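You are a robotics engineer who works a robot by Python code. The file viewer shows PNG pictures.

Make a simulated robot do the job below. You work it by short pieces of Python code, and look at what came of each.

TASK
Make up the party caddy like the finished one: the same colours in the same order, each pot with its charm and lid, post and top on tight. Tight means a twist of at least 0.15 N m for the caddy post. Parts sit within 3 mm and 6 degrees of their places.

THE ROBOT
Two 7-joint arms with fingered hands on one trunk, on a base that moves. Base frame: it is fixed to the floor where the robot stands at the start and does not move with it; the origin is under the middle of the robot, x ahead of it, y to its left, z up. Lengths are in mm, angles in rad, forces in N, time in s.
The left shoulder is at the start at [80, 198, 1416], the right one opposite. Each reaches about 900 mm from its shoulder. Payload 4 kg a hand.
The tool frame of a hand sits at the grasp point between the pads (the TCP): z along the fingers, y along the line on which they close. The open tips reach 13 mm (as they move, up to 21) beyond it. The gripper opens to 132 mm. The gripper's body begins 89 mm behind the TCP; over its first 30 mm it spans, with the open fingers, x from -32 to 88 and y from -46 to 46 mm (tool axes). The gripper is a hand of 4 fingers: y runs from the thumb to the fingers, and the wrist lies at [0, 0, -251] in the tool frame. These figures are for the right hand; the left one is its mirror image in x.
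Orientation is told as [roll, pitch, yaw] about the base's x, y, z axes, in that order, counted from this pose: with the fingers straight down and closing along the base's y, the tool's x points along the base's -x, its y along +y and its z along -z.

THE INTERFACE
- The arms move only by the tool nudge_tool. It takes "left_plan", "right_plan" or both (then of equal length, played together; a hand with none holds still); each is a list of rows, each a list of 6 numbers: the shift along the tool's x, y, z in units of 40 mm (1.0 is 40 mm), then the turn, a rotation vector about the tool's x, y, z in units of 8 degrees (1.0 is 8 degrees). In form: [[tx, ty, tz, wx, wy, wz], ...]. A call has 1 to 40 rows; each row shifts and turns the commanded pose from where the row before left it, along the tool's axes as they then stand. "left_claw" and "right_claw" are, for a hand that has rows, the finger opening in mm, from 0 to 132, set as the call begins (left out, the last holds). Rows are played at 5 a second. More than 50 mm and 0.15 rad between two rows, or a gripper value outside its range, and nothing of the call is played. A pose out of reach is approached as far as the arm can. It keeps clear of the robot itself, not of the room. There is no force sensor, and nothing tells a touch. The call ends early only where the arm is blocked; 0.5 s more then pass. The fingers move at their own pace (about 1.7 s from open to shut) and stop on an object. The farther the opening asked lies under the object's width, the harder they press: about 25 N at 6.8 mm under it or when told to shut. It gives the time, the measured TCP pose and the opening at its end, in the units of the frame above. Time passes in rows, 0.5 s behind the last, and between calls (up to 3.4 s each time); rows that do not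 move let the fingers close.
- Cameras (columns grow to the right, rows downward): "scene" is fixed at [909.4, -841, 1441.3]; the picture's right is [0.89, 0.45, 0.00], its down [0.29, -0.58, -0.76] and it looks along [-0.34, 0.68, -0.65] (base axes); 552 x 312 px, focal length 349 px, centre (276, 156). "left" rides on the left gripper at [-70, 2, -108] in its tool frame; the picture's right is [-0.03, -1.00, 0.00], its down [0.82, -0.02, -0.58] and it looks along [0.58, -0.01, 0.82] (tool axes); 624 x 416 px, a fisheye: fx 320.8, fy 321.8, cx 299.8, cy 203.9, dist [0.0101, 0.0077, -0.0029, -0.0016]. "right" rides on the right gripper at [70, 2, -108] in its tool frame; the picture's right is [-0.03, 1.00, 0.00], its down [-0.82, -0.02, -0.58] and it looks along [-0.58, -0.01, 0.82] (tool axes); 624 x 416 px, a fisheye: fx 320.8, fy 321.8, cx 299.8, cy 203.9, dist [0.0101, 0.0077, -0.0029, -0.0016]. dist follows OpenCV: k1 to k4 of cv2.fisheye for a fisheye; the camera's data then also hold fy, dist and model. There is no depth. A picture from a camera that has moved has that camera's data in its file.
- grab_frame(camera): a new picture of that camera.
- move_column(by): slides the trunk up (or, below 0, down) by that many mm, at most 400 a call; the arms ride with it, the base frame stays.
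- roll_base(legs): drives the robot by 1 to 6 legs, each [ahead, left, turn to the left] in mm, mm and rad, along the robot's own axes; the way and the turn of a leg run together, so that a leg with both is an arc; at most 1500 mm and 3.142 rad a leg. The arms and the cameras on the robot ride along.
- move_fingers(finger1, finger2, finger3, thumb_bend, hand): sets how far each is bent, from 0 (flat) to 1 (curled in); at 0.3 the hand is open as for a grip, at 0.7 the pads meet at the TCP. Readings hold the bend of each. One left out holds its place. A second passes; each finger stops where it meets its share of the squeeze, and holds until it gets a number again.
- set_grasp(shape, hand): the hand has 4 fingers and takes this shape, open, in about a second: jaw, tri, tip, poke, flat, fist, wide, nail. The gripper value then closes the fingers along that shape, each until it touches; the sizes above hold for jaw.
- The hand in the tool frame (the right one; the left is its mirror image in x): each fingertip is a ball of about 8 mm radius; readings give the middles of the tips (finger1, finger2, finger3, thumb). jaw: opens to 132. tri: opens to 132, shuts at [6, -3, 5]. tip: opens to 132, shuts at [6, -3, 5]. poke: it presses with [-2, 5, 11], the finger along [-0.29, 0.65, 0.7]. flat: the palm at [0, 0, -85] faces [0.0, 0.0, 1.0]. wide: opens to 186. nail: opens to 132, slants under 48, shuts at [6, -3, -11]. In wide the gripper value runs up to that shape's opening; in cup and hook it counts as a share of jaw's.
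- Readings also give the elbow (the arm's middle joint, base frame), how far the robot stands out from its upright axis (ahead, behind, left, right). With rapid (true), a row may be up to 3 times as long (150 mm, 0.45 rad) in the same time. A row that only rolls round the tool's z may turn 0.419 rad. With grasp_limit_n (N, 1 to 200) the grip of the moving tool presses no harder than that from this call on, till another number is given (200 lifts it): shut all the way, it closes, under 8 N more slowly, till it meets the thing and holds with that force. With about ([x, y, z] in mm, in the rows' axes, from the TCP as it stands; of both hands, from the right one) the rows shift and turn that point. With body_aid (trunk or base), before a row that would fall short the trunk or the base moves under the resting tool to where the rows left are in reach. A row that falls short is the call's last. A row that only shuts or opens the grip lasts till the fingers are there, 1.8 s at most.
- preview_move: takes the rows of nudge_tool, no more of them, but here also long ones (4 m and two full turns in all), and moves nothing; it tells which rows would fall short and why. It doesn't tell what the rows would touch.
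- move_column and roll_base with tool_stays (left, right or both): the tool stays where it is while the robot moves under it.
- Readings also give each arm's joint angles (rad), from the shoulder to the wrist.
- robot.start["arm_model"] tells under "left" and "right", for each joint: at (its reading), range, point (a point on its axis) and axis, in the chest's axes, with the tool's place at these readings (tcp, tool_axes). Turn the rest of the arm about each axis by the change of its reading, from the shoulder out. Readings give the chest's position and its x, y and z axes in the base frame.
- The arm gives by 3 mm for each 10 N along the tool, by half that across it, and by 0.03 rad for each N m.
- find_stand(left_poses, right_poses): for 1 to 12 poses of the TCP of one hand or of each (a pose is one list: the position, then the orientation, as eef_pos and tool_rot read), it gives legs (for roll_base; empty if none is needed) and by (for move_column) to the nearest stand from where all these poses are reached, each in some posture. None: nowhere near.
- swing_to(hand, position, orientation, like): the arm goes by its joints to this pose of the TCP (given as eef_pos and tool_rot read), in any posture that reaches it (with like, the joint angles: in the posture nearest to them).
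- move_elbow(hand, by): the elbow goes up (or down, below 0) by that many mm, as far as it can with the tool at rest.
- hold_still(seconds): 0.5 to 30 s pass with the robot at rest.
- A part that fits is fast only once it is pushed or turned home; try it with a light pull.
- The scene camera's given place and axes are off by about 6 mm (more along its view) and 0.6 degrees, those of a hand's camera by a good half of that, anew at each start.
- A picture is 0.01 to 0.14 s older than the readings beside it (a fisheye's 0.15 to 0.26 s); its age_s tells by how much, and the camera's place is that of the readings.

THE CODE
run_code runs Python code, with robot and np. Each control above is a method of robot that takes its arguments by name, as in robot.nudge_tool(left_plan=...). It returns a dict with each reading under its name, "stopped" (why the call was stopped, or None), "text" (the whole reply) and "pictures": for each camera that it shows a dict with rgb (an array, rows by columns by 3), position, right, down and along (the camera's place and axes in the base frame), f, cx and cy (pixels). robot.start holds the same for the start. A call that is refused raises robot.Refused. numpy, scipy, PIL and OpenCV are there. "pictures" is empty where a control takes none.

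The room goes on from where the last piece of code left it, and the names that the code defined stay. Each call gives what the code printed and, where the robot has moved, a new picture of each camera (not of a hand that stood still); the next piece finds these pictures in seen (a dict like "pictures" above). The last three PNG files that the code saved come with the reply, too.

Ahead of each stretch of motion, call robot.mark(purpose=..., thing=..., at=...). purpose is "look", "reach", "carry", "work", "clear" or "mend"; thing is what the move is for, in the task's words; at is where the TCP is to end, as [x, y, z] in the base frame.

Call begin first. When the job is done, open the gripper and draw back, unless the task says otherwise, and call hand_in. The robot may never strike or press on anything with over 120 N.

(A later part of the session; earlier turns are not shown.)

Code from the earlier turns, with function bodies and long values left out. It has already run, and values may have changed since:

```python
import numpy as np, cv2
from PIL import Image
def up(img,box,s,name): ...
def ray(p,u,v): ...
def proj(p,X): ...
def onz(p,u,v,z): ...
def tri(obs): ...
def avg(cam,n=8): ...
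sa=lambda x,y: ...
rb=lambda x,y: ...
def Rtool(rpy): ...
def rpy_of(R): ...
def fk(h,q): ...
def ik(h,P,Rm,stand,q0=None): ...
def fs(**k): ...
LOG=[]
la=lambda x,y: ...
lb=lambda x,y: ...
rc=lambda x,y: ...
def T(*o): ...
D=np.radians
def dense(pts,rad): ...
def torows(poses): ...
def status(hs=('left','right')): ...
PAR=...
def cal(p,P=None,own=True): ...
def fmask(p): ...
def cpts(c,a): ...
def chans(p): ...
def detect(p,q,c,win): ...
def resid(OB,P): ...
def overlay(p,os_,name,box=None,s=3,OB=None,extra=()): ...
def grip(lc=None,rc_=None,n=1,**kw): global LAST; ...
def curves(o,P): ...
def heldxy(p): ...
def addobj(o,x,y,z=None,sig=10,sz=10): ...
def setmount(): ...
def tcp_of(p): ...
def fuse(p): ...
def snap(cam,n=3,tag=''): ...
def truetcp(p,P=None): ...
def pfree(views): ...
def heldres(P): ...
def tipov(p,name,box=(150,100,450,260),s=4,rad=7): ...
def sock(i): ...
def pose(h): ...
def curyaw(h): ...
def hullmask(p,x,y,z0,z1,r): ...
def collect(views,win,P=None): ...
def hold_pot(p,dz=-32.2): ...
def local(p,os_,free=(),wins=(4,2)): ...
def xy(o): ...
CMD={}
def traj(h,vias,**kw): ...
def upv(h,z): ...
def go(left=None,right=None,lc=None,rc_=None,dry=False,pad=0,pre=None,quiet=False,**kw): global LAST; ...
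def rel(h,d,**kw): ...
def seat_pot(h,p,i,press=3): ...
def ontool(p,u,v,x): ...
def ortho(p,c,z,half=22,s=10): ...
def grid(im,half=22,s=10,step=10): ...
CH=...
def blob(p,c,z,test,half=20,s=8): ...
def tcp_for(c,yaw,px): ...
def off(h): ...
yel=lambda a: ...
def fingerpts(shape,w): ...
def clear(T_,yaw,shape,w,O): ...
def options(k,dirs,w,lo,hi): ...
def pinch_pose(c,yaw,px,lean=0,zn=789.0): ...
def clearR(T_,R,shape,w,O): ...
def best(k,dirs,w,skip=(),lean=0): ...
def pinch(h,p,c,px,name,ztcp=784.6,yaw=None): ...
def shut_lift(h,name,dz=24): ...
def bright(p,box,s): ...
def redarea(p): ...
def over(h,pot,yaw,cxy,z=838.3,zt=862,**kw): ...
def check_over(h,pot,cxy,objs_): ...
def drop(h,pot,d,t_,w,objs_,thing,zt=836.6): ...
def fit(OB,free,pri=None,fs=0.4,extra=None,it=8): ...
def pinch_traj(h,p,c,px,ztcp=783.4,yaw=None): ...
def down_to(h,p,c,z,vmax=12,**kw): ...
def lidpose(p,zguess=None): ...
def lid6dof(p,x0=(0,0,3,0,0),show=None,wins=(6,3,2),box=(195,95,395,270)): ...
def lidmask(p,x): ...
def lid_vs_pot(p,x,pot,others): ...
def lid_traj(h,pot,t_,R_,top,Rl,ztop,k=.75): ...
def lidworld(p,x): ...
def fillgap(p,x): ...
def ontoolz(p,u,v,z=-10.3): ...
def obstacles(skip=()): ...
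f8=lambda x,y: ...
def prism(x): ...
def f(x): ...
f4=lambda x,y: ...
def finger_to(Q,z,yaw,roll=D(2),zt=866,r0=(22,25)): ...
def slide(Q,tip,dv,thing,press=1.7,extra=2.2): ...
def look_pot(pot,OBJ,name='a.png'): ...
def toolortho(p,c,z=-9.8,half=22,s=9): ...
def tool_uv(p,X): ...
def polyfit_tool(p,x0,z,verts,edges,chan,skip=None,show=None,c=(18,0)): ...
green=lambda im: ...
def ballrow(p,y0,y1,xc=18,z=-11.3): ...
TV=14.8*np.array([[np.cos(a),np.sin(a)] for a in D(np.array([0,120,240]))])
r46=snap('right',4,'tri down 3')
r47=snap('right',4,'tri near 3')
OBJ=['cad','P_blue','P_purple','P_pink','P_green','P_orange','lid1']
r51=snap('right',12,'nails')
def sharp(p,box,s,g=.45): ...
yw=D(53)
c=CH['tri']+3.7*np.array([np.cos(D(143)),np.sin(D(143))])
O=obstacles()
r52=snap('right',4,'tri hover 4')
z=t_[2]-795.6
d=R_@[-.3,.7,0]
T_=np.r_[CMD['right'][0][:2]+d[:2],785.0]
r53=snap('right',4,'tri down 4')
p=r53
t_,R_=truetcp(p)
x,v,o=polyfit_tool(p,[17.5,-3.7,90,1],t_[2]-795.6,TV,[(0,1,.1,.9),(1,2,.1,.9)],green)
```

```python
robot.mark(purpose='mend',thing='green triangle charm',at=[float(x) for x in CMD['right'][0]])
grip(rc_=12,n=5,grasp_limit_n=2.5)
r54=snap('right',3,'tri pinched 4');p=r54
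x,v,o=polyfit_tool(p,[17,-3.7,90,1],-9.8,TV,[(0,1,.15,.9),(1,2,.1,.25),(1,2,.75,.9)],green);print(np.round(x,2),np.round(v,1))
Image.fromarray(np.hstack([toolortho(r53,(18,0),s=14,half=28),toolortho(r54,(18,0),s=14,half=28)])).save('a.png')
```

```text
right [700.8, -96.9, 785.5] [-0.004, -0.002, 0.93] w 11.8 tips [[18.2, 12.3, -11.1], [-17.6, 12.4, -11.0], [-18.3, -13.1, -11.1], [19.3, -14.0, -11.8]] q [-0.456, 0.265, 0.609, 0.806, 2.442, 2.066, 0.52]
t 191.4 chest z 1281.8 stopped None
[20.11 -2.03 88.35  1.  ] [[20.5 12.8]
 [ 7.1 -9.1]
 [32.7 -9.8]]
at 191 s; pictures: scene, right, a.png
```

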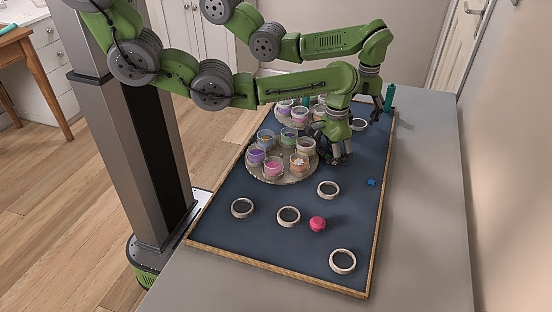

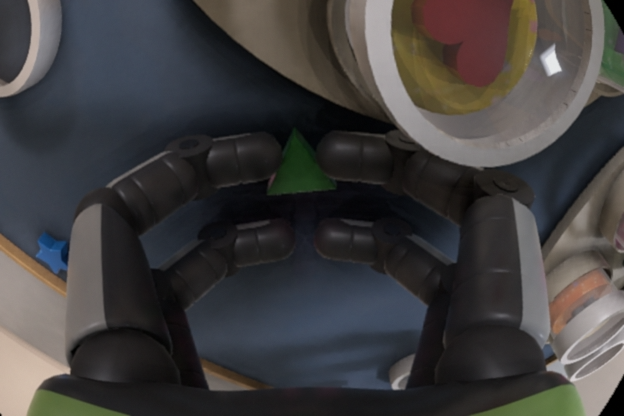

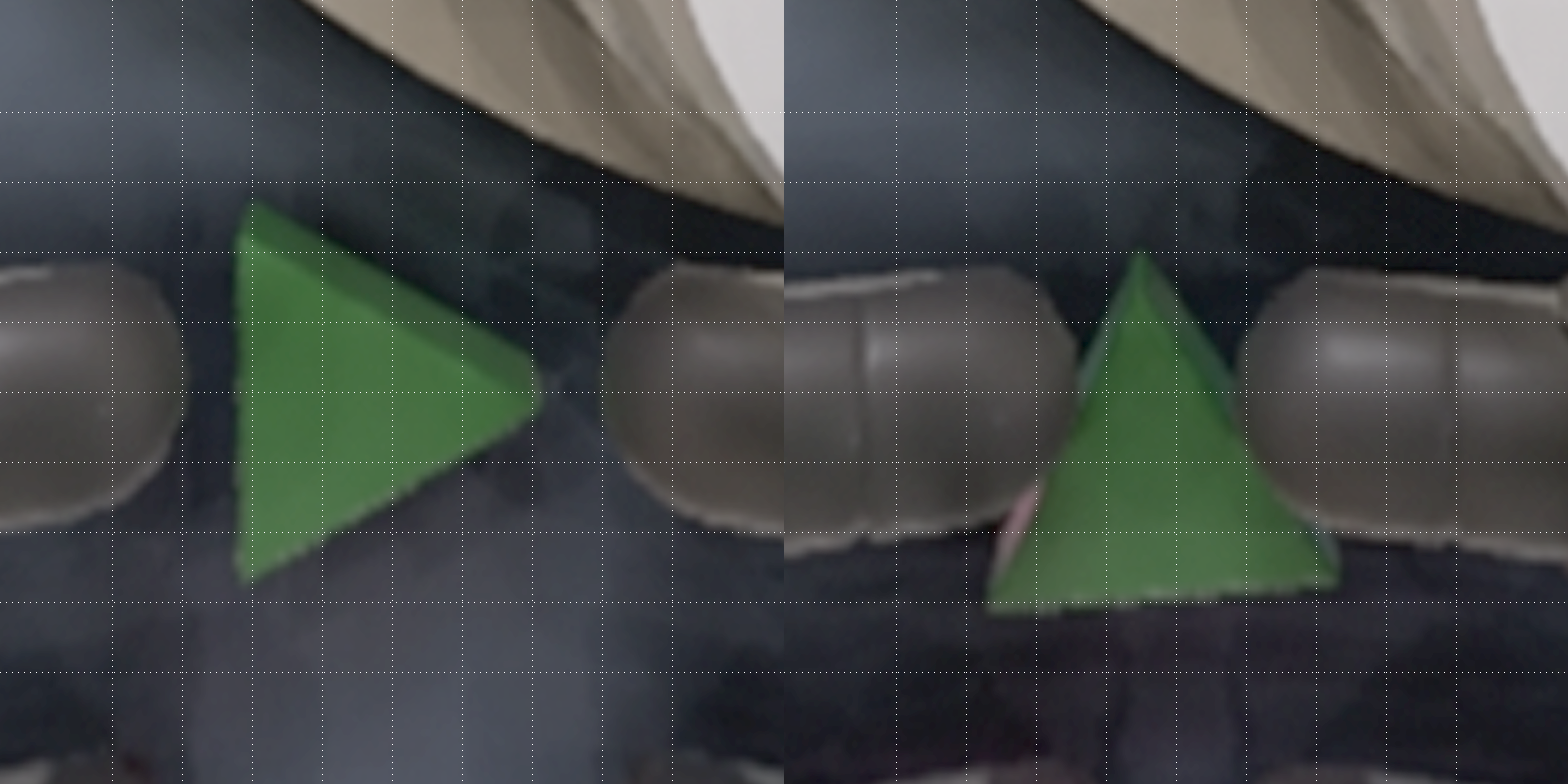

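```python
x,v,o=polyfit_tool(r54,[11,-1.4,-4.2,1],-10.1,TV,[(1,2,.1,.9),(0,1,.8,.95),(2,0,.05,.2)],green,c=(11,0));print(np.round(x,2))
cw=CMD['right'][0]+Rtool([0,0,D(53.3)])@[11.0,-1.4,0]
yw=D(28.7);T_=cw-Rtool([0,0,D(29)])@[17.9,-4.0,0];T_[2]=787.5
print(T_,[clearR([*T_[:2],z],Rtool([0,0,yw]),'nail',w,{k:v for k,v in O.items() if k!='tri'}) for z,w in((784,29),(784,12))])
robot.mark(purpose='mend',thing='green triangle charm',at=[float(x) for x in T_])
go(right=traj('right',[upv('right',804),[T_[0],T_[1],804],T_],yaw=yw,rad=6,vmax=10,acc=5,rot=(12,-10),vend=(4,3.5)),rc_=28,grasp_limit_n=5)
r55=snap('right',4,'tri low 5');p=r55;OB=local(p,['cad','P_yellow','P_orange','lid3','ref']);t_,R_=truetcp(p);print(np.round(t_,1),np.round(p['t'],1))
x,v,o=polyfit_tool(p,[17.9,-4,91.5,1],p['t'][2]-795.6,TV,[(0,1,.1,.9),(1,2,.1,.9)],green);print(np.round(x,2),np.round(v,1))
Image.fromarray(np.hstack([o,toolortho(r55,(18,0),s=14)])).save('a.png')
```

```text
[10.95 -1.3  -4.24  0.99]
[711.36111995 -94.21723611 787.5       ] [(23.8, 'plate'), (22.7, 'plate')]
8 rows; err {'right': [-2.1, 0.3, -1.3]}
right [709.3, -93.9, 786.2] [-0.001, 0.003, 0.506] w 26.8 tips [[18.2, 21.9, -10.5], [-17.9, 21.4, -10.9], [-18.4, -21.4, -10.7], [19.7, -21.8, -10.6]] q [-0.452, 0.333, 0.532, 0.817, 2.435, 2.077, 0.937]
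t 193.3 chest z 1281.8 stopped None
[709.3 -94.1 788.2] [709.4 -93.3 787.1]
[19.83 -3.62 91.39  1.  ] [[ 19.5  11.2]
 [  7.2 -11.3]
 [ 32.8 -10.7]]
at 193 s; pictures: scene, right, a.png
```

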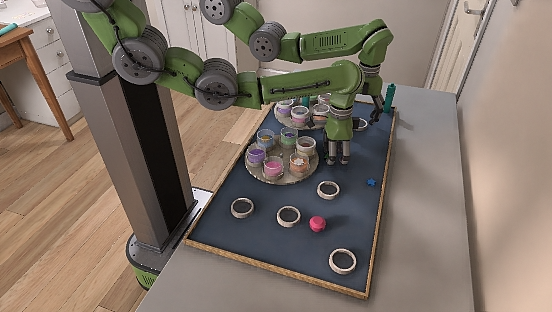

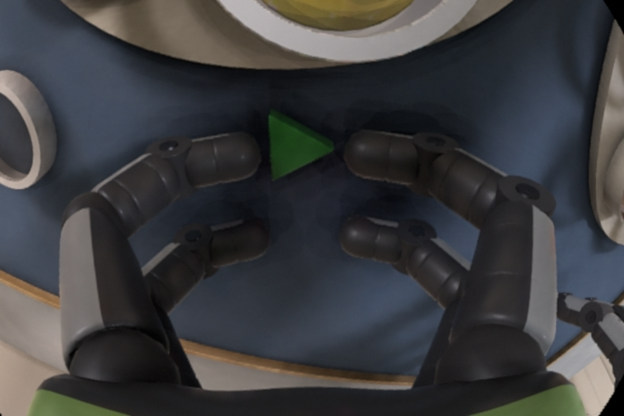

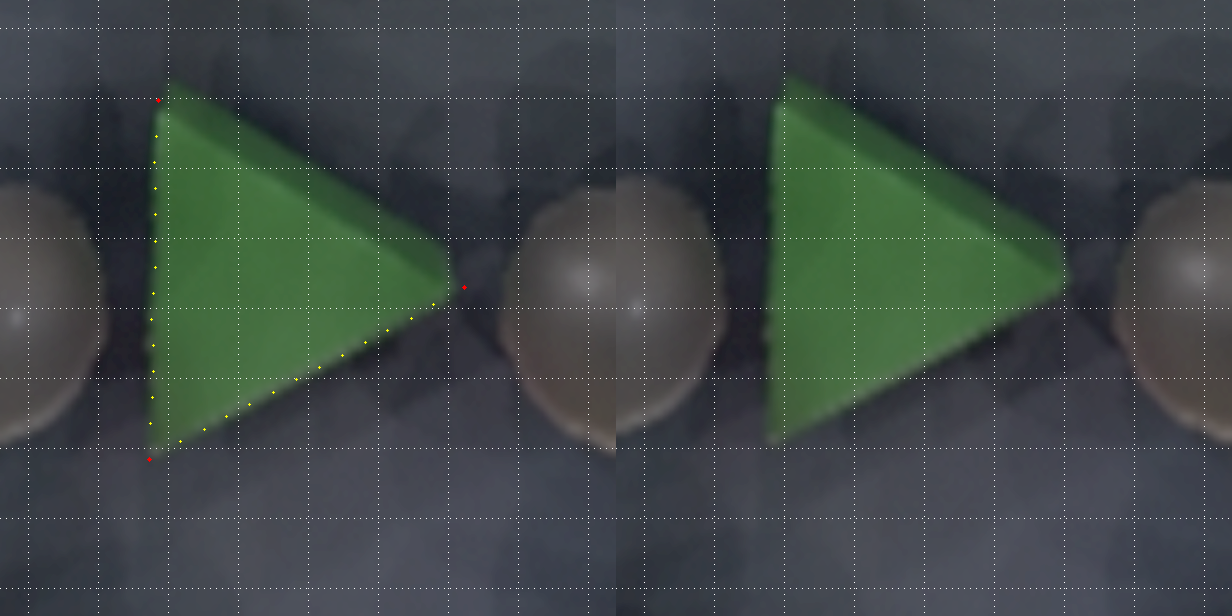

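```python
d=R_@[1.1,.1,0];T_=np.r_[CMD['right'][0][:2]+d[:2],783.3]
robot.mark(purpose='mend',thing='green triangle charm',at=[float(x) for x in T_])
go(right=traj('right',[[T_[0],T_[1],786.8],T_],rad=.6,vmax=3,acc=4),pad=1)
r56=snap('right',4,'tri down 5');p=r56
x,v,o=polyfit_tool(p,[17.9,-4,91.5,1],-9.8,TV,[(0,1,.1,.9),(1,2,.1,.9)],green);print(np.round(x,2),np.round(v,1),np.round(p['t'],1))
Image.fromarray(np.hstack([toolortho(q,(18,0),s=13,half=24) for q in(r47,r53,r56)])).save('a.png')
```

```text
2 rows; err {'right': [-3.1, 1.8, 2.5]}
right [707.2, -92.9, 785.8] [-0.004, -0.001, 0.504] w 27.5 tips [[17.7, 20.9, -11.4], [-17.8, 20.9, -10.6], [-18.4, -21.4, -10.7], [19.7, -21.8, -10.6]] q [-0.452, 0.335, 0.522, 0.82, 2.442, 2.063, 0.946]
t 194.0 chest z 1282.3 stopped None
[17.34 -4.4  91.66  1.  ] [[ 16.9  10.4]
 [  4.7 -12.2]
 [ 30.4 -11.4]] [707.6 -93.5 785.8]
at 194 s; pictures: scene, a.png
```

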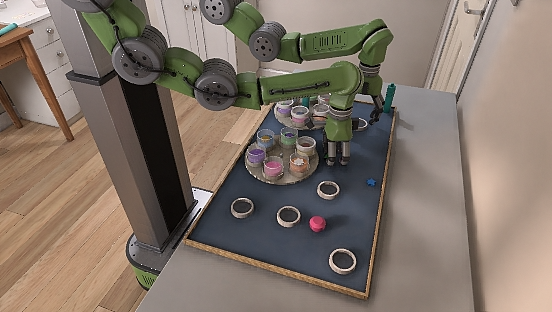

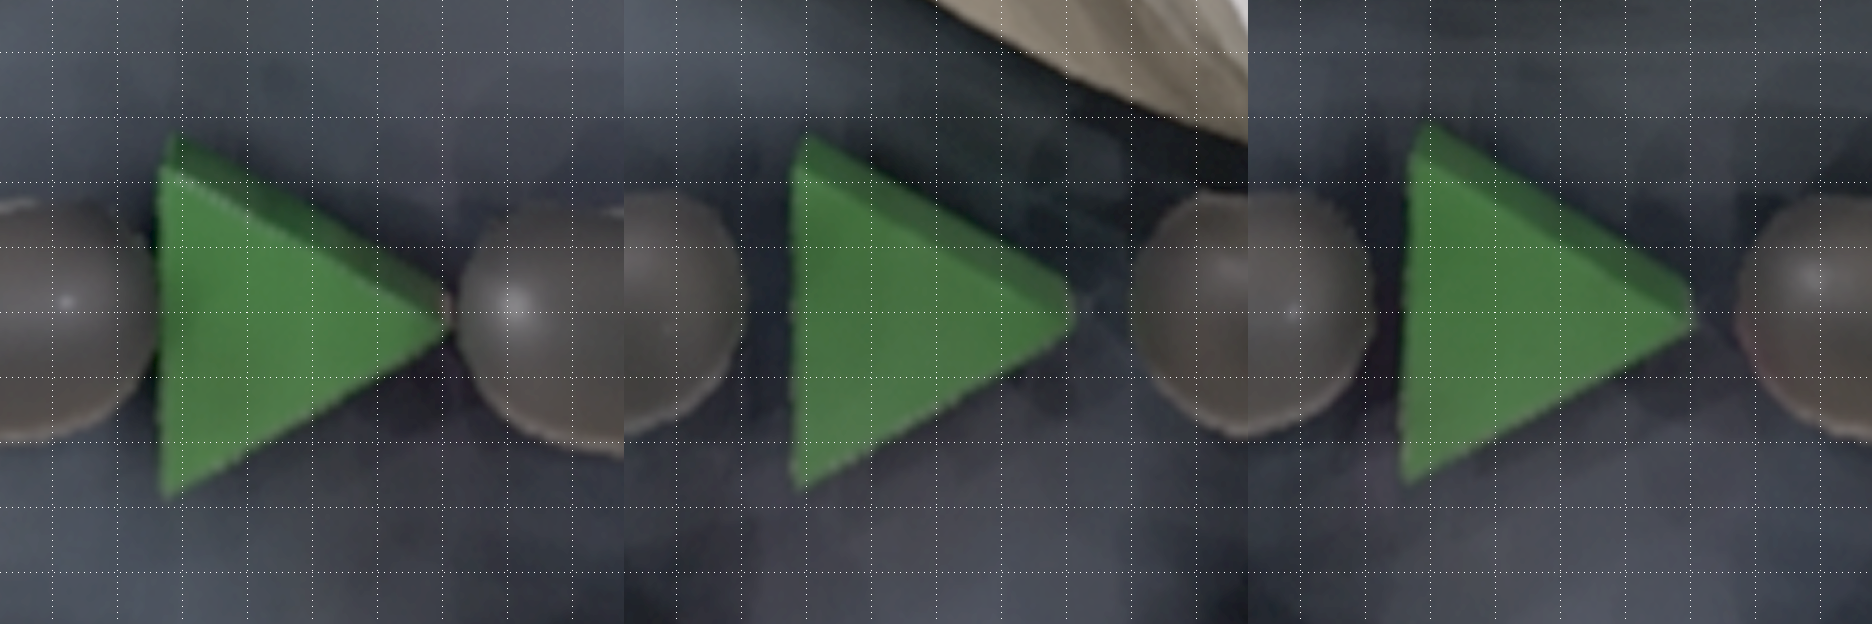

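```python
d=R_@[-1.1,0,0];T_=np.r_[CMD['right'][0][:2]+d[:2],784.6]
robot.mark(purpose='mend',thing='green triangle charm',at=[float(x) for x in T_])
go(right=traj('right',[T_],vmax=3,acc=4),pad=1)
r57=snap('right',4,'tri down 5b');p=r57
x,v,o=polyfit_tool(p,[17.9,-4,91.5,1],-9.8,TV,[(0,1,.1,.9),(1,2,.1,.9)],green);print(np.round(x,2),np.round(v,1),np.round(p['t'],1))
Image.fromarray(np.hstack([toolortho(q,(18,0),s=14,half=28) for q in(r56,r57)])).save('a.png')
```

```text
1 rows; err {'right': [-1.2, 0.7, 1.2]}
right [710.1, -93.4, 785.8] [0.0, 0.002, 0.506] w 27.6 tips [[17.9, 22.3, -10.9], [-17.8, 21.7, -10.1], [-18.4, -21.4, -10.7], [19.7, -21.8, -10.6]] q [-0.45, 0.34, 0.52, 0.815, 2.443, 2.063, 0.942]
t 194.6 chest z 1282.2 stopped None
[17.65 -4.16 91.68  1.  ] [[ 17.2  10.6]
 [  5.1 -11.9]
 [ 30.7 -11.2]] [709.8 -93.3 786.3]
at 195 s; pictures: scene, a.png
```

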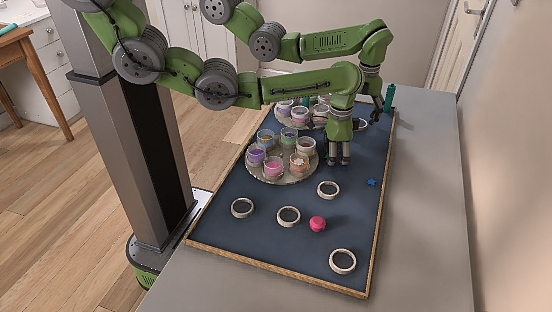

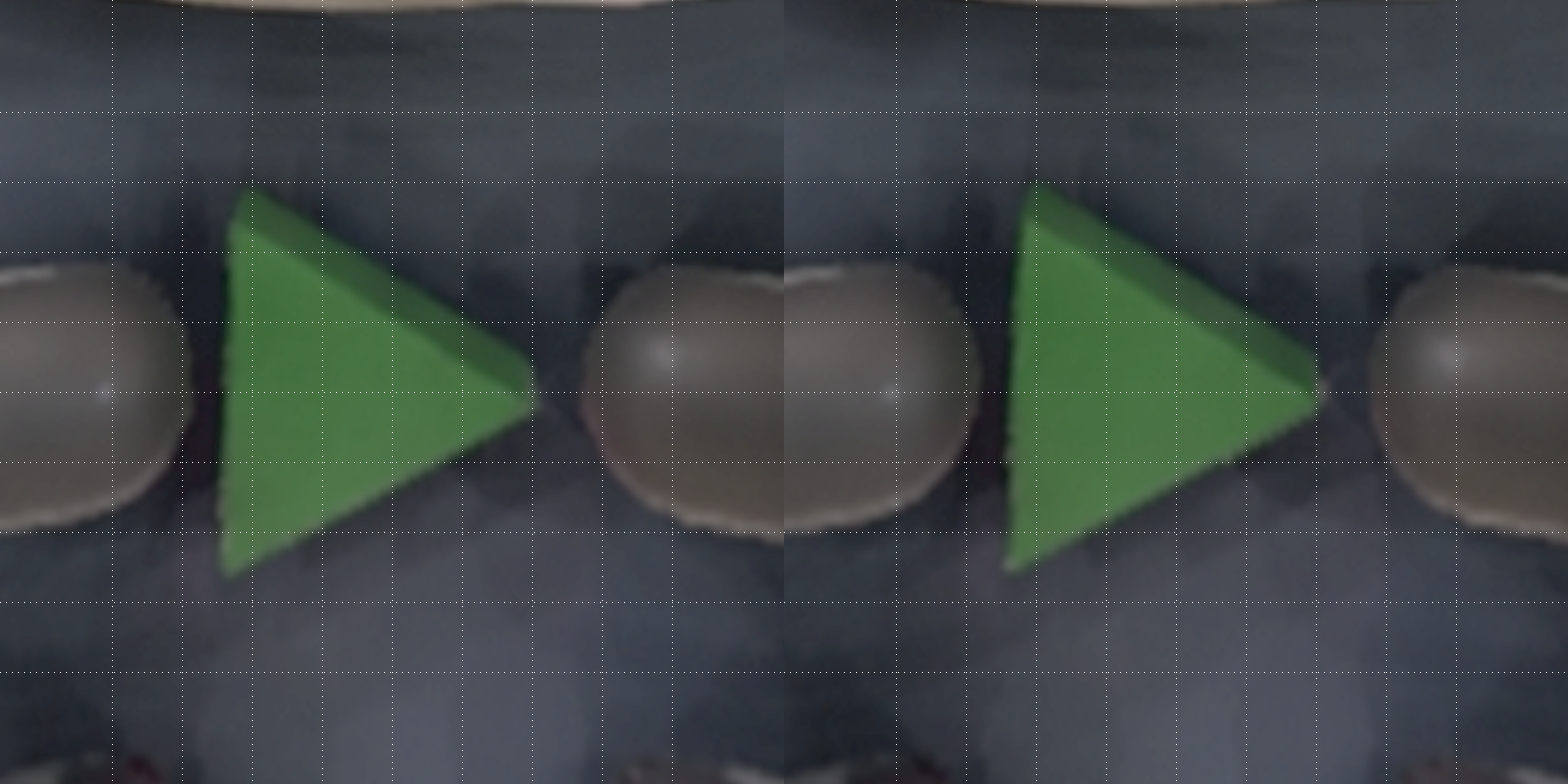

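```python
robot.mark(purpose='mend',thing='green triangle charm',at=[float(x) for x in CMD['right'][0]])
grip(rc_=24,n=1,grasp_limit_n=4)
r58=snap('right',4,'tri near 5');p=r58
x,v,o=polyfit_tool(p,[17.9,-4,91.5,1],-9.8,TV,[(0,1,.15,.9),(1,2,.1,.25),(1,2,.75,.9)],green);print(np.round(x,2),np.round(v,1),np.round(p['t'],1))
Image.fromarray(np.hstack([toolortho(q,(18,0),s=14,half=28) for q in(r47,r58)])).save('a.png')
```

```text
right [709.8, -93.4, 782.7] [-0.002, 0.003, 0.503] w 24.0 tips [[17.5, 18.2, -11.9], [-17.8, 17.6, -12.7], [-18.1, -17.4, -12.8], [19.5, -19.6, -12.9]] q [-0.45, 0.34, 0.518, 0.813, 2.443, 2.063, 0.944]
t 195.3 chest z 1282.7 stopped None
[18.06 -4.29 91.7   1.  ] [[ 17.6  10.5]
 [  5.5 -12.1]
 [ 31.1 -11.3]] [710.  -93.8 784.1]
at 195 s; pictures: scene, right, a.png
```

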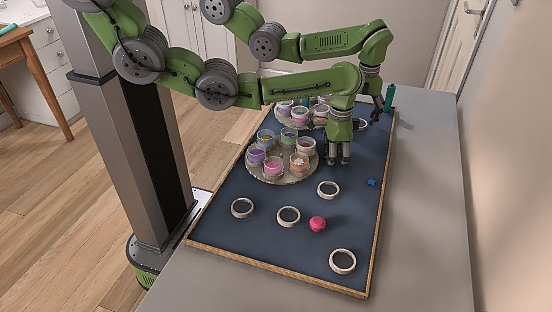

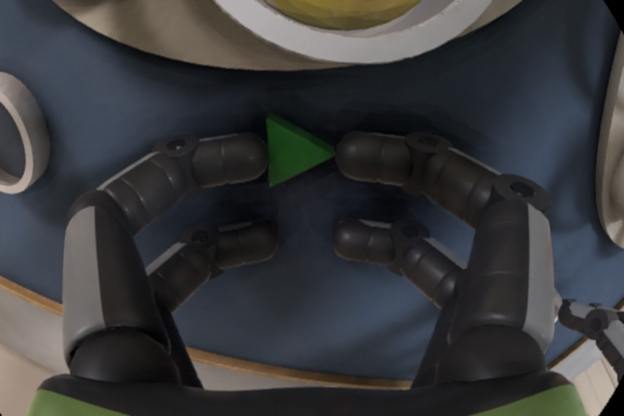

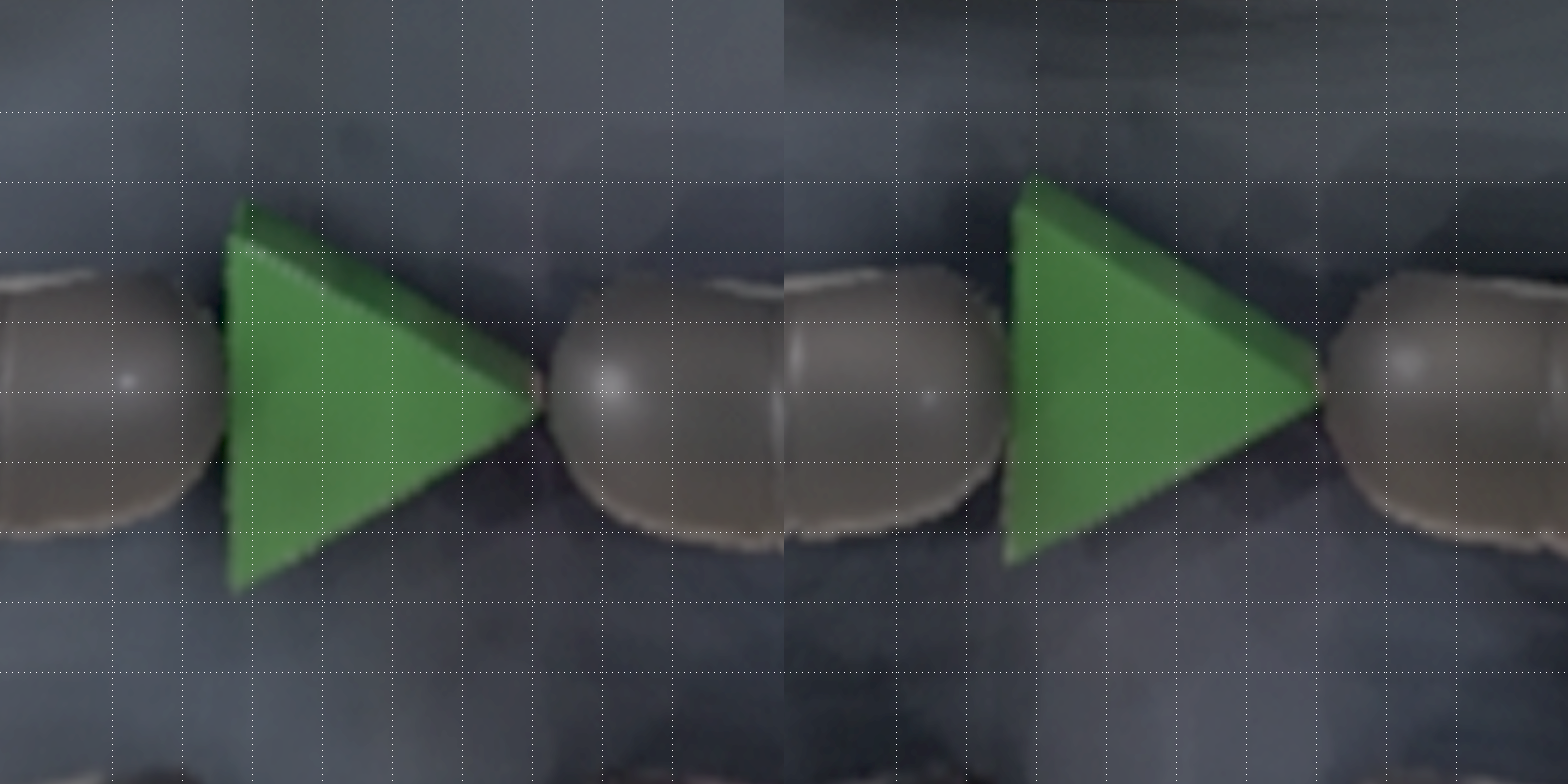

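```python
d=R_@[.7,0,0]
robot.mark(purpose='mend',thing='green triangle charm',at=[float(x) for x in CMD['right'][0]+d])
go(right=rel('right',[d[0],d[1],-.2],vmax=3,acc=4),rc_=27.2,grasp_limit_n=4,quiet=True)
ra=snap('right',2,'tri 5c')
grip(rc_=24,n=1,grasp_limit_n=4)
r59=snap('right',4,'tri near 5d');p=r59
x,v,o=polyfit_tool(p,[17.9,-4,91.5,1],-9.8,TV,[(0,1,.15,.9),(1,2,.1,.25),(1,2,.75,.9)],green);print(np.round(x,2),np.round(v,1),np.round(p['t'],1))
Image.fromarray(np.hstack([toolortho(q,(18,0),s=14,half=28) for q in(ra,r59)])).save('a.png')
```

```text
right [709.5, -94.4, 785.9] [-0.002, 0.003, 0.503] w 23.3 tips [[18.0, 18.7, -10.6], [-17.9, 19.2, -12.1], [-18.1, -19.2, -13.0], [19.5, -19.8, -10.4]] q [-0.45, 0.335, 0.524, 0.817, 2.44, 2.066, 0.942]
t 196.9 chest z 1282.7 stopped None
[18.41 -4.2  91.45  1.  ] [[ 18.   10.6]
 [  5.8 -11.9]
 [ 31.4 -11.3]] [709.1 -94.2 785.8]
at 197 s; pictures: scene, a.png
```

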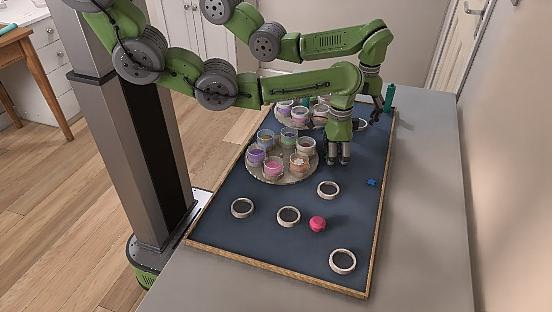

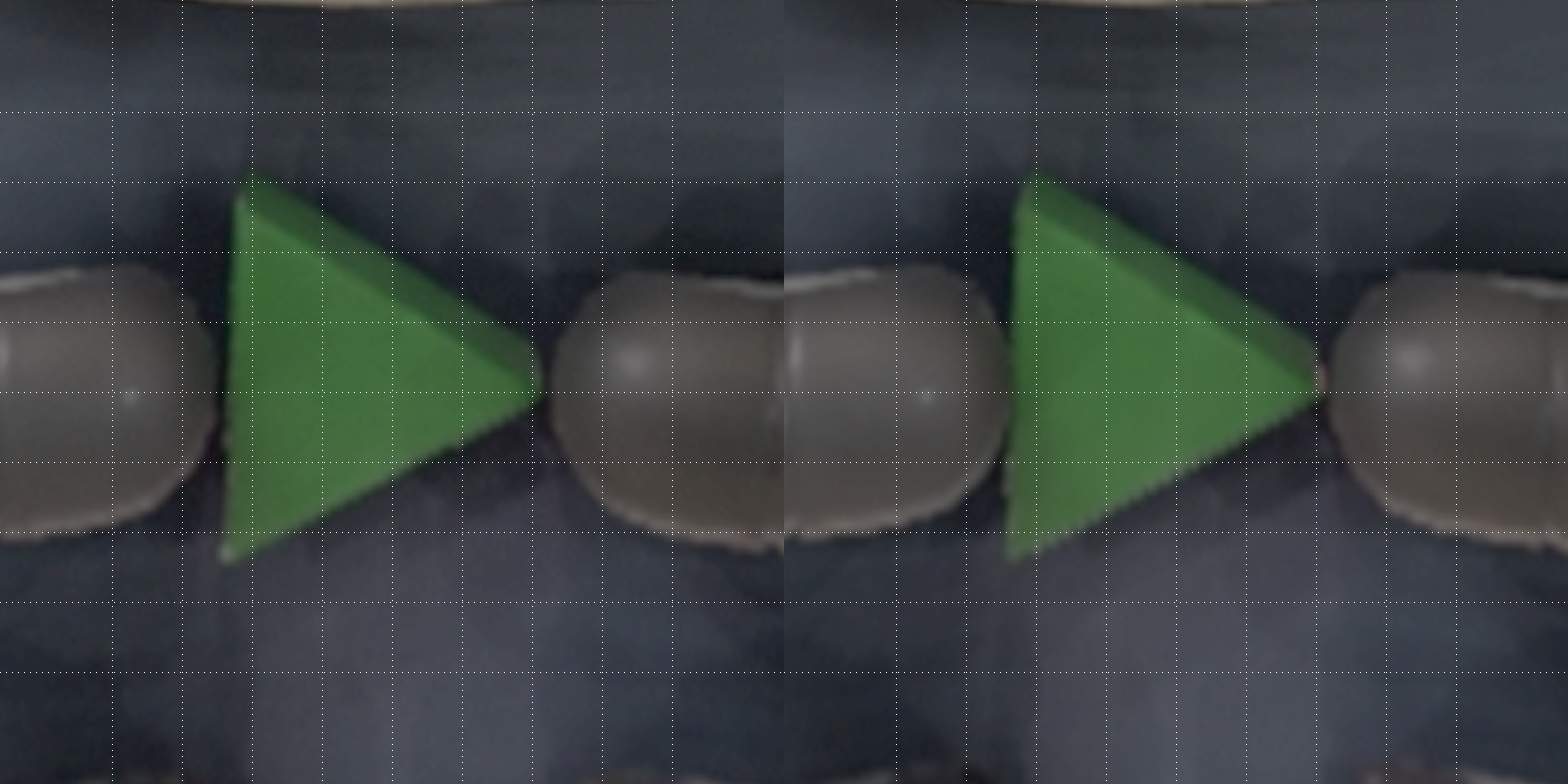

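```python
d=R_@[.9,0,0]
robot.mark(purpose='mend',thing='green triangle charm',at=[float(x) for x in CMD['right'][0]+d])
go(right=rel('right',[d[0],d[1],0],vmax=3,acc=4),rc_=28,pad=1,grasp_limit_n=4)
r60=snap('right',4,'tri near 5e');p=r60
x,v,o=polyfit_tool(p,[17.9,-4,91.5,1],-9.8,TV,[(0,1,.15,.9),(1,2,.1,.25),(1,2,.75,.9)],green);print(np.round(x,2),np.round(v,1),np.round(p['t'],1))
Image.fromarray(np.hstack([toolortho(q,(18,0),s=14,half=28) for q in(r59,r60)])).save('a.png')
```

```text
1 rows; err {'right': [-1.3, 0.2, 1.0]}
right [708.6, -94.7, 785.4] [-0.004, 0.003, 0.503] w 27.9 tips [[17.7, 21.1, -10.8], [-18.8, 21.3, -11.3], [-18.6, -21.0, -11.1], [18.9, -21.6, -10.8]] q [-0.452, 0.332, 0.525, 0.82, 2.438, 2.068, 0.941]
t 198.0 chest z 1282.7 stopped None
[17.85 -4.36 91.79  1.  ] [[ 17.4  10.4]
 [  5.3 -12.2]
 [ 30.9 -11.4]] [708.2 -94.3 786.1]
at 198 s; pictures: scene, right, a.png
```

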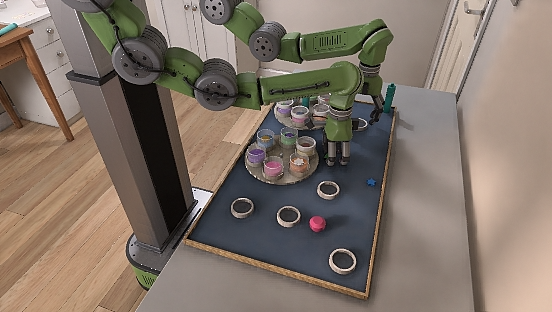

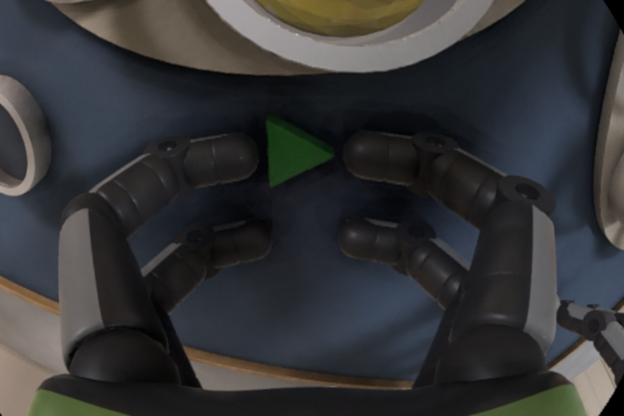

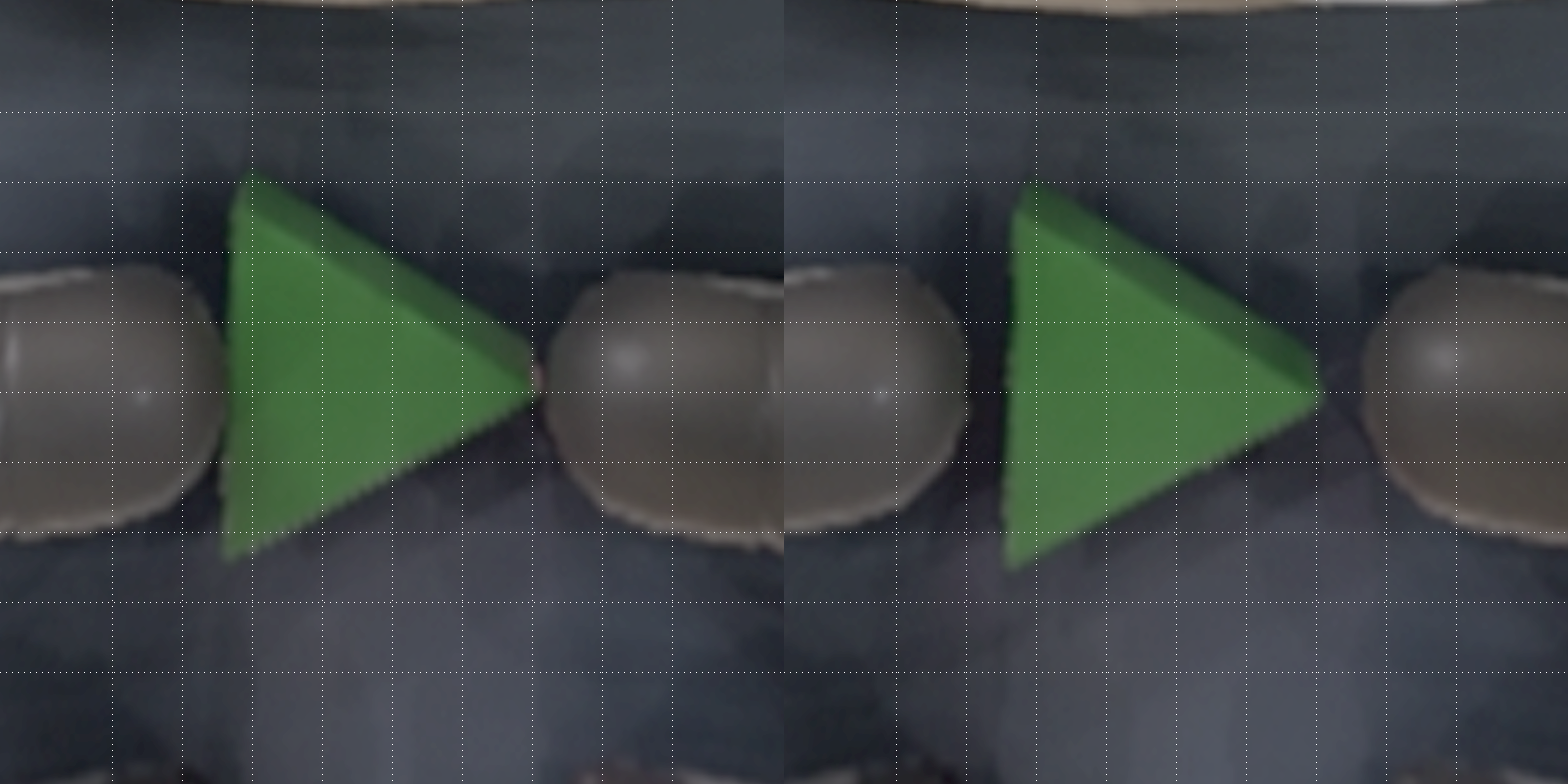

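```python
robot.mark(purpose='mend',thing='green triangle charm',at=[float(x) for x in CMD['right'][0]])
grip(rc_=24,n=1,grasp_limit_n=4)
r61=snap('right',2,'tri near 5f');p=r61
x,v,o=polyfit_tool(p,[17.9,-4,91.5,1],-9.8,TV,[(0,1,.15,.9),(1,2,.1,.25),(1,2,.75,.9)],green);print(np.round(x,2),np.round(v,1),np.round(p['t'],1))
ims=[toolortho(r61,(18,0),s=14,half=28)]
if 16.3<v[0][0]<17.9:
    robot.mark(purpose='carry',thing='green triangle charm',at=[*CMD['right'][0][:2],800])
    go(right=rel('right',[0,0,16],vmax=5,acc=3),rc_=16,pre={'right':3},grasp_limit_n=2.5)
    r62=snap('right',3,'tri lifted 5');p=r62
    x,v,o=polyfit_tool(p,[17.5,-4,92,1],-9.8,TV,[(0,1,.15,.9),(1,2,.1,.25),(1,2,.75,.9)],green);print(np.round(x,2),np.round(v,1),np.round(p['t'],1))
    ims.append(toolortho(r62,(18,0),s=14,half=28))
Image.fromarray(np.hstack(ims)).save('a.png')
```

```text
right [708.1, -93.7, 783.8] [-0.001, 0.002, 0.506] w 24.0 tips [[17.8, 17.3, -12.8], [-18.6, 16.8, -12.0], [-18.8, -17.1, -12.2], [19.3, -18.9, -11.8]] q [-0.452, 0.332, 0.525, 0.82, 2.44, 2.066, 0.942]
t 198.7 chest z 1282.7 stopped None
[17.26 -4.47 91.49  1.  ] [[ 16.9  10.3]
 [  4.6 -12.2]
 [ 30.3 -11.5]] [707.6 -93.6 784.8]
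7 rows; err {'right': [-2.9, 2.1, -0.2]}
right [707.0, -92.8, 800.2] [-0.001, 0.002, 0.506] w 18.9 tips [[18.1, 18.1, -10.7], [-18.0, 16.1, -12.0], [-17.2, -15.3, -11.8], [18.8, -18.4, -10.8]] q [-0.452, 0.318, 0.569, 0.831, 2.405, 2.128, 0.906]
t 200.5 chest z 1282.7 stopped None
[17.81 -3.83 91.82  1.  ] [[ 17.3  11. ]
 [  5.2 -11.6]
 [ 30.9 -10.8]] [708.  -93.2 800. ]
at 201 s; pictures: scene, right, a.png
```

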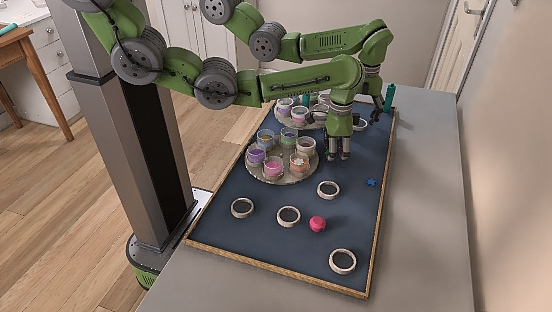

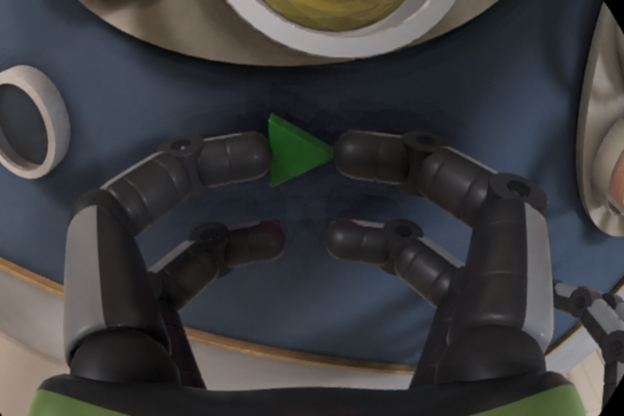

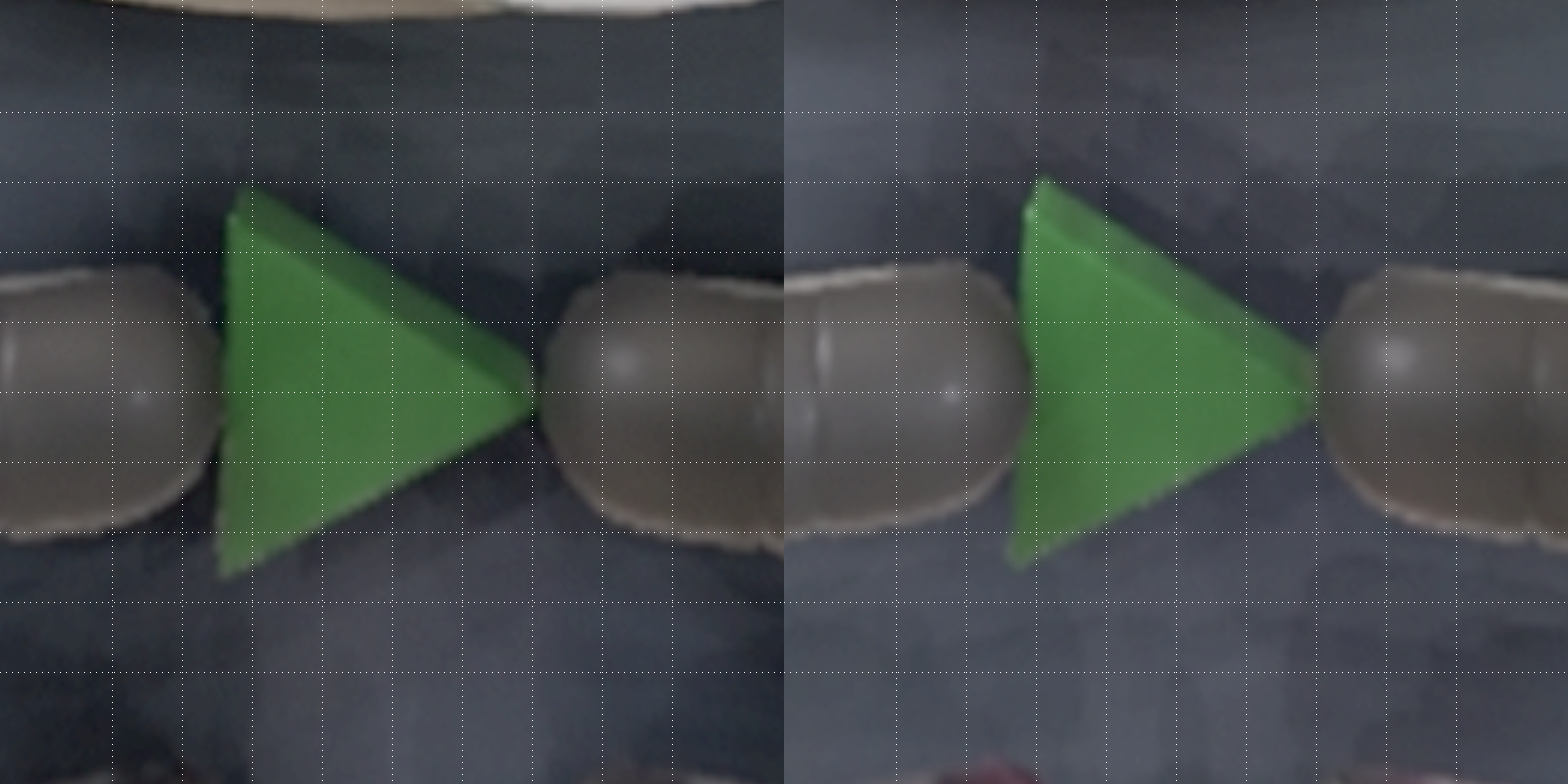

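```python
cxy=np.array([18.4,-3.8]);yw=D(39.3)
t1=xy('P_yellow')+[4,0]-(Rtool([0,0,yw])@[*cxy,0])[:2]
robot.mark(purpose='carry',thing='green triangle charm',at=[*t1,843])
go(right=traj('right',[upv('right',843),[*t1,843]],yaw=yw,rad=[(16,16)],rot=(10,0),vmax=6.5,acc=2))
r63=snap('right',3,'tri over yellow');p=r63
x,v,o=polyfit_tool(p,[17.8,-3.8,91.8,1],-9.8,TV,[(0,1,.15,.9),(1,2,.1,.25),(1,2,.75,.9)],green);print(np.round(x,2),np.round(v,1),np.round(p['t'],1))
Image.fromarray(np.hstack([toolortho(q,(18,0),s=14,half=28) for q in(r62,r63)])).save('a.png')
```

```text
17 rows; err {'right': [-2.4, 3.5, -0.2]}
right [644.8, -106.8, 842.8] [-0.005, -0.001, 0.684] w 18.9 tips [[18.1, 18.1, -10.7], [-18.0, 16.1, -12.0], [-17.2, -15.3, -11.8], [18.8, -18.4, -10.8]] q [-0.501, -0.023, 0.909, 0.984, 2.241, 2.382, 0.611]
t 204.3 chest z 1285.9 stopped None
[18.08 -3.65 91.91  1.  ] [[ 17.6  11.1]
 [  5.5 -11.5]
 [ 31.1 -10.6]] [ 645.2 -107.2  843.2]
at 204 s; pictures: scene, right, a.png
```

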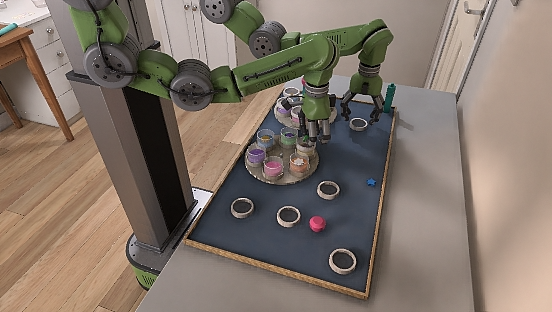

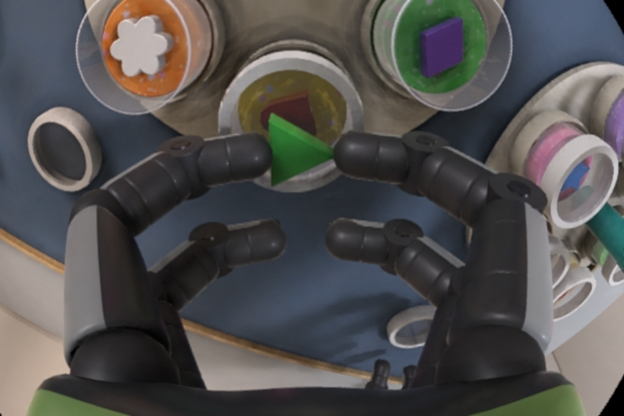

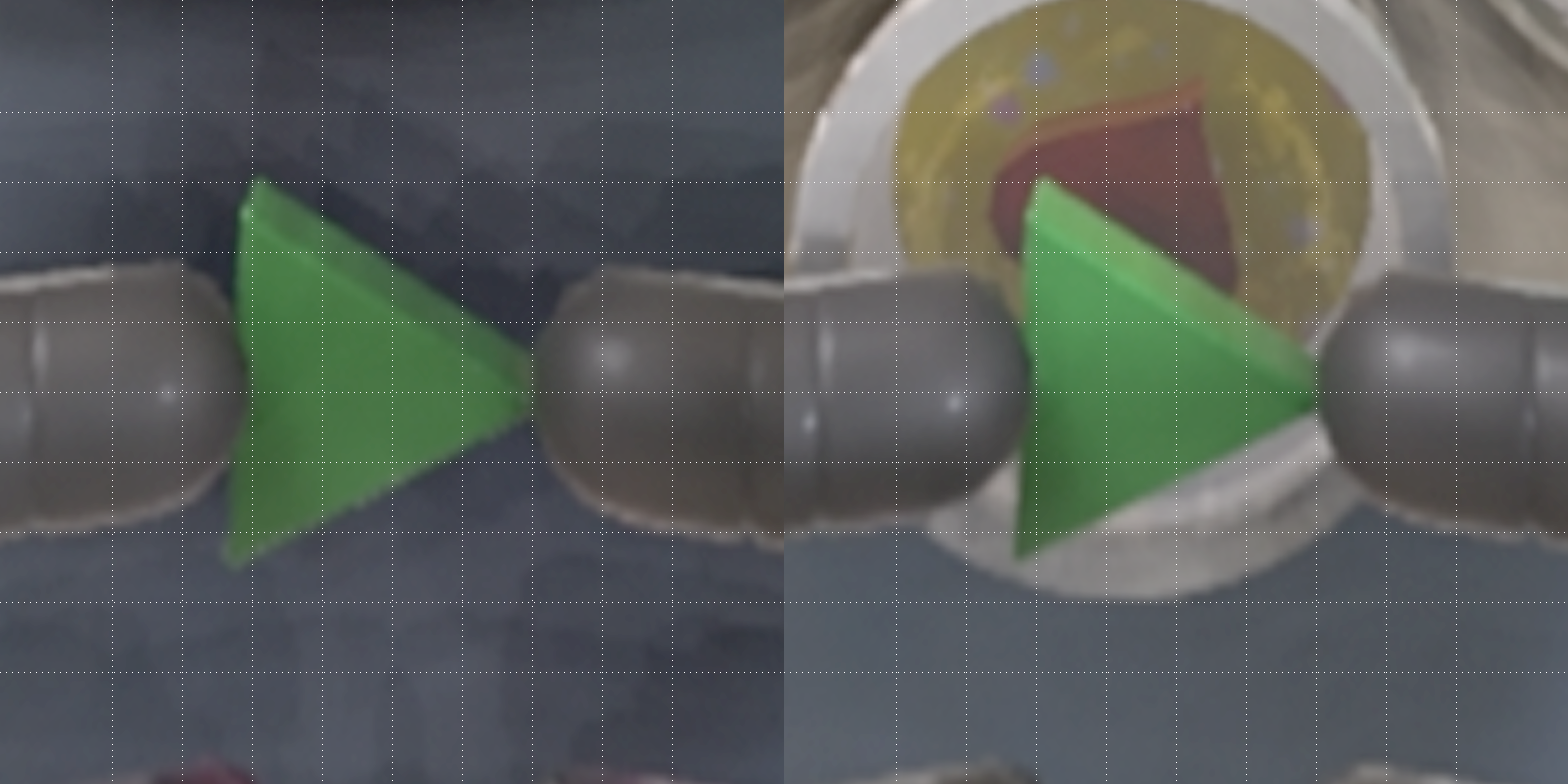

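```python
OB=local(r63,['cad','P_yellow','P_orange','P_green','lid3','ref']);t_,R_=truetcp(r63);print(np.round(t_,1),np.round(rpy_of(R_),3))
cxy=np.array([18.4,-3.7]);X=t_+R_@[*cxy,-10.5];d=xy('P_purple')-X[:2]
t=CMD['right'][0][:2]+d+[.3,.8]
robot.mark(purpose='carry',thing='green triangle charm',at=[*t,834])
go(right=traj('right',[[*t,843],[*t,833.8]],rad=[(14,6)],vmax=6.5,acc=2))
r64,d,t_=check_over('right','purple',cxy,OBJ);p=r64
x,v,o=polyfit_tool(p,[17.8,-3.8,91.8,1],-9.8,TV,[(0,1,.15,.9),(1,2,.1,.25),(1,2,.75,.9)],green);print(np.round(x,2),np.round(v,1),np.round(rpy_of(truetcp(p)[1]),3))
Image.fromarray(np.hstack([toolortho(q,(18,0),s=14,half=28) for q in(r63,r64)])).save('b.png')
```

```text
[ 645.6 -108.8  842.4] [-0.004  0.001  0.685]
25 rows; err {'right': [-2.0, 0.1, 0.8]}
right [533.7, -198.2, 834.6] [-0.005, -0.001, 0.684] w 18.9 tips [[18.1, 18.1, -10.7], [-18.0, 16.1, -12.0], [-17.2, -15.3, -11.8], [18.8, -18.4, -10.8]] q [-0.473, -0.627, 1.103, 1.443, 2.169, 2.478, 0.515]
t 209.6 chest z 1285.9 stopped None
tcp [ 533.7 -198.4  834.9] needs [0.2 0.8]
[18.11 -3.68 91.82  1.  ] [[ 17.6  11.1]
 [  5.5 -11.5]
 [ 31.2 -10.7]] [-0.005 -0.     0.684]
at 210 s; pictures: scene, right, a.png, b.png
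```

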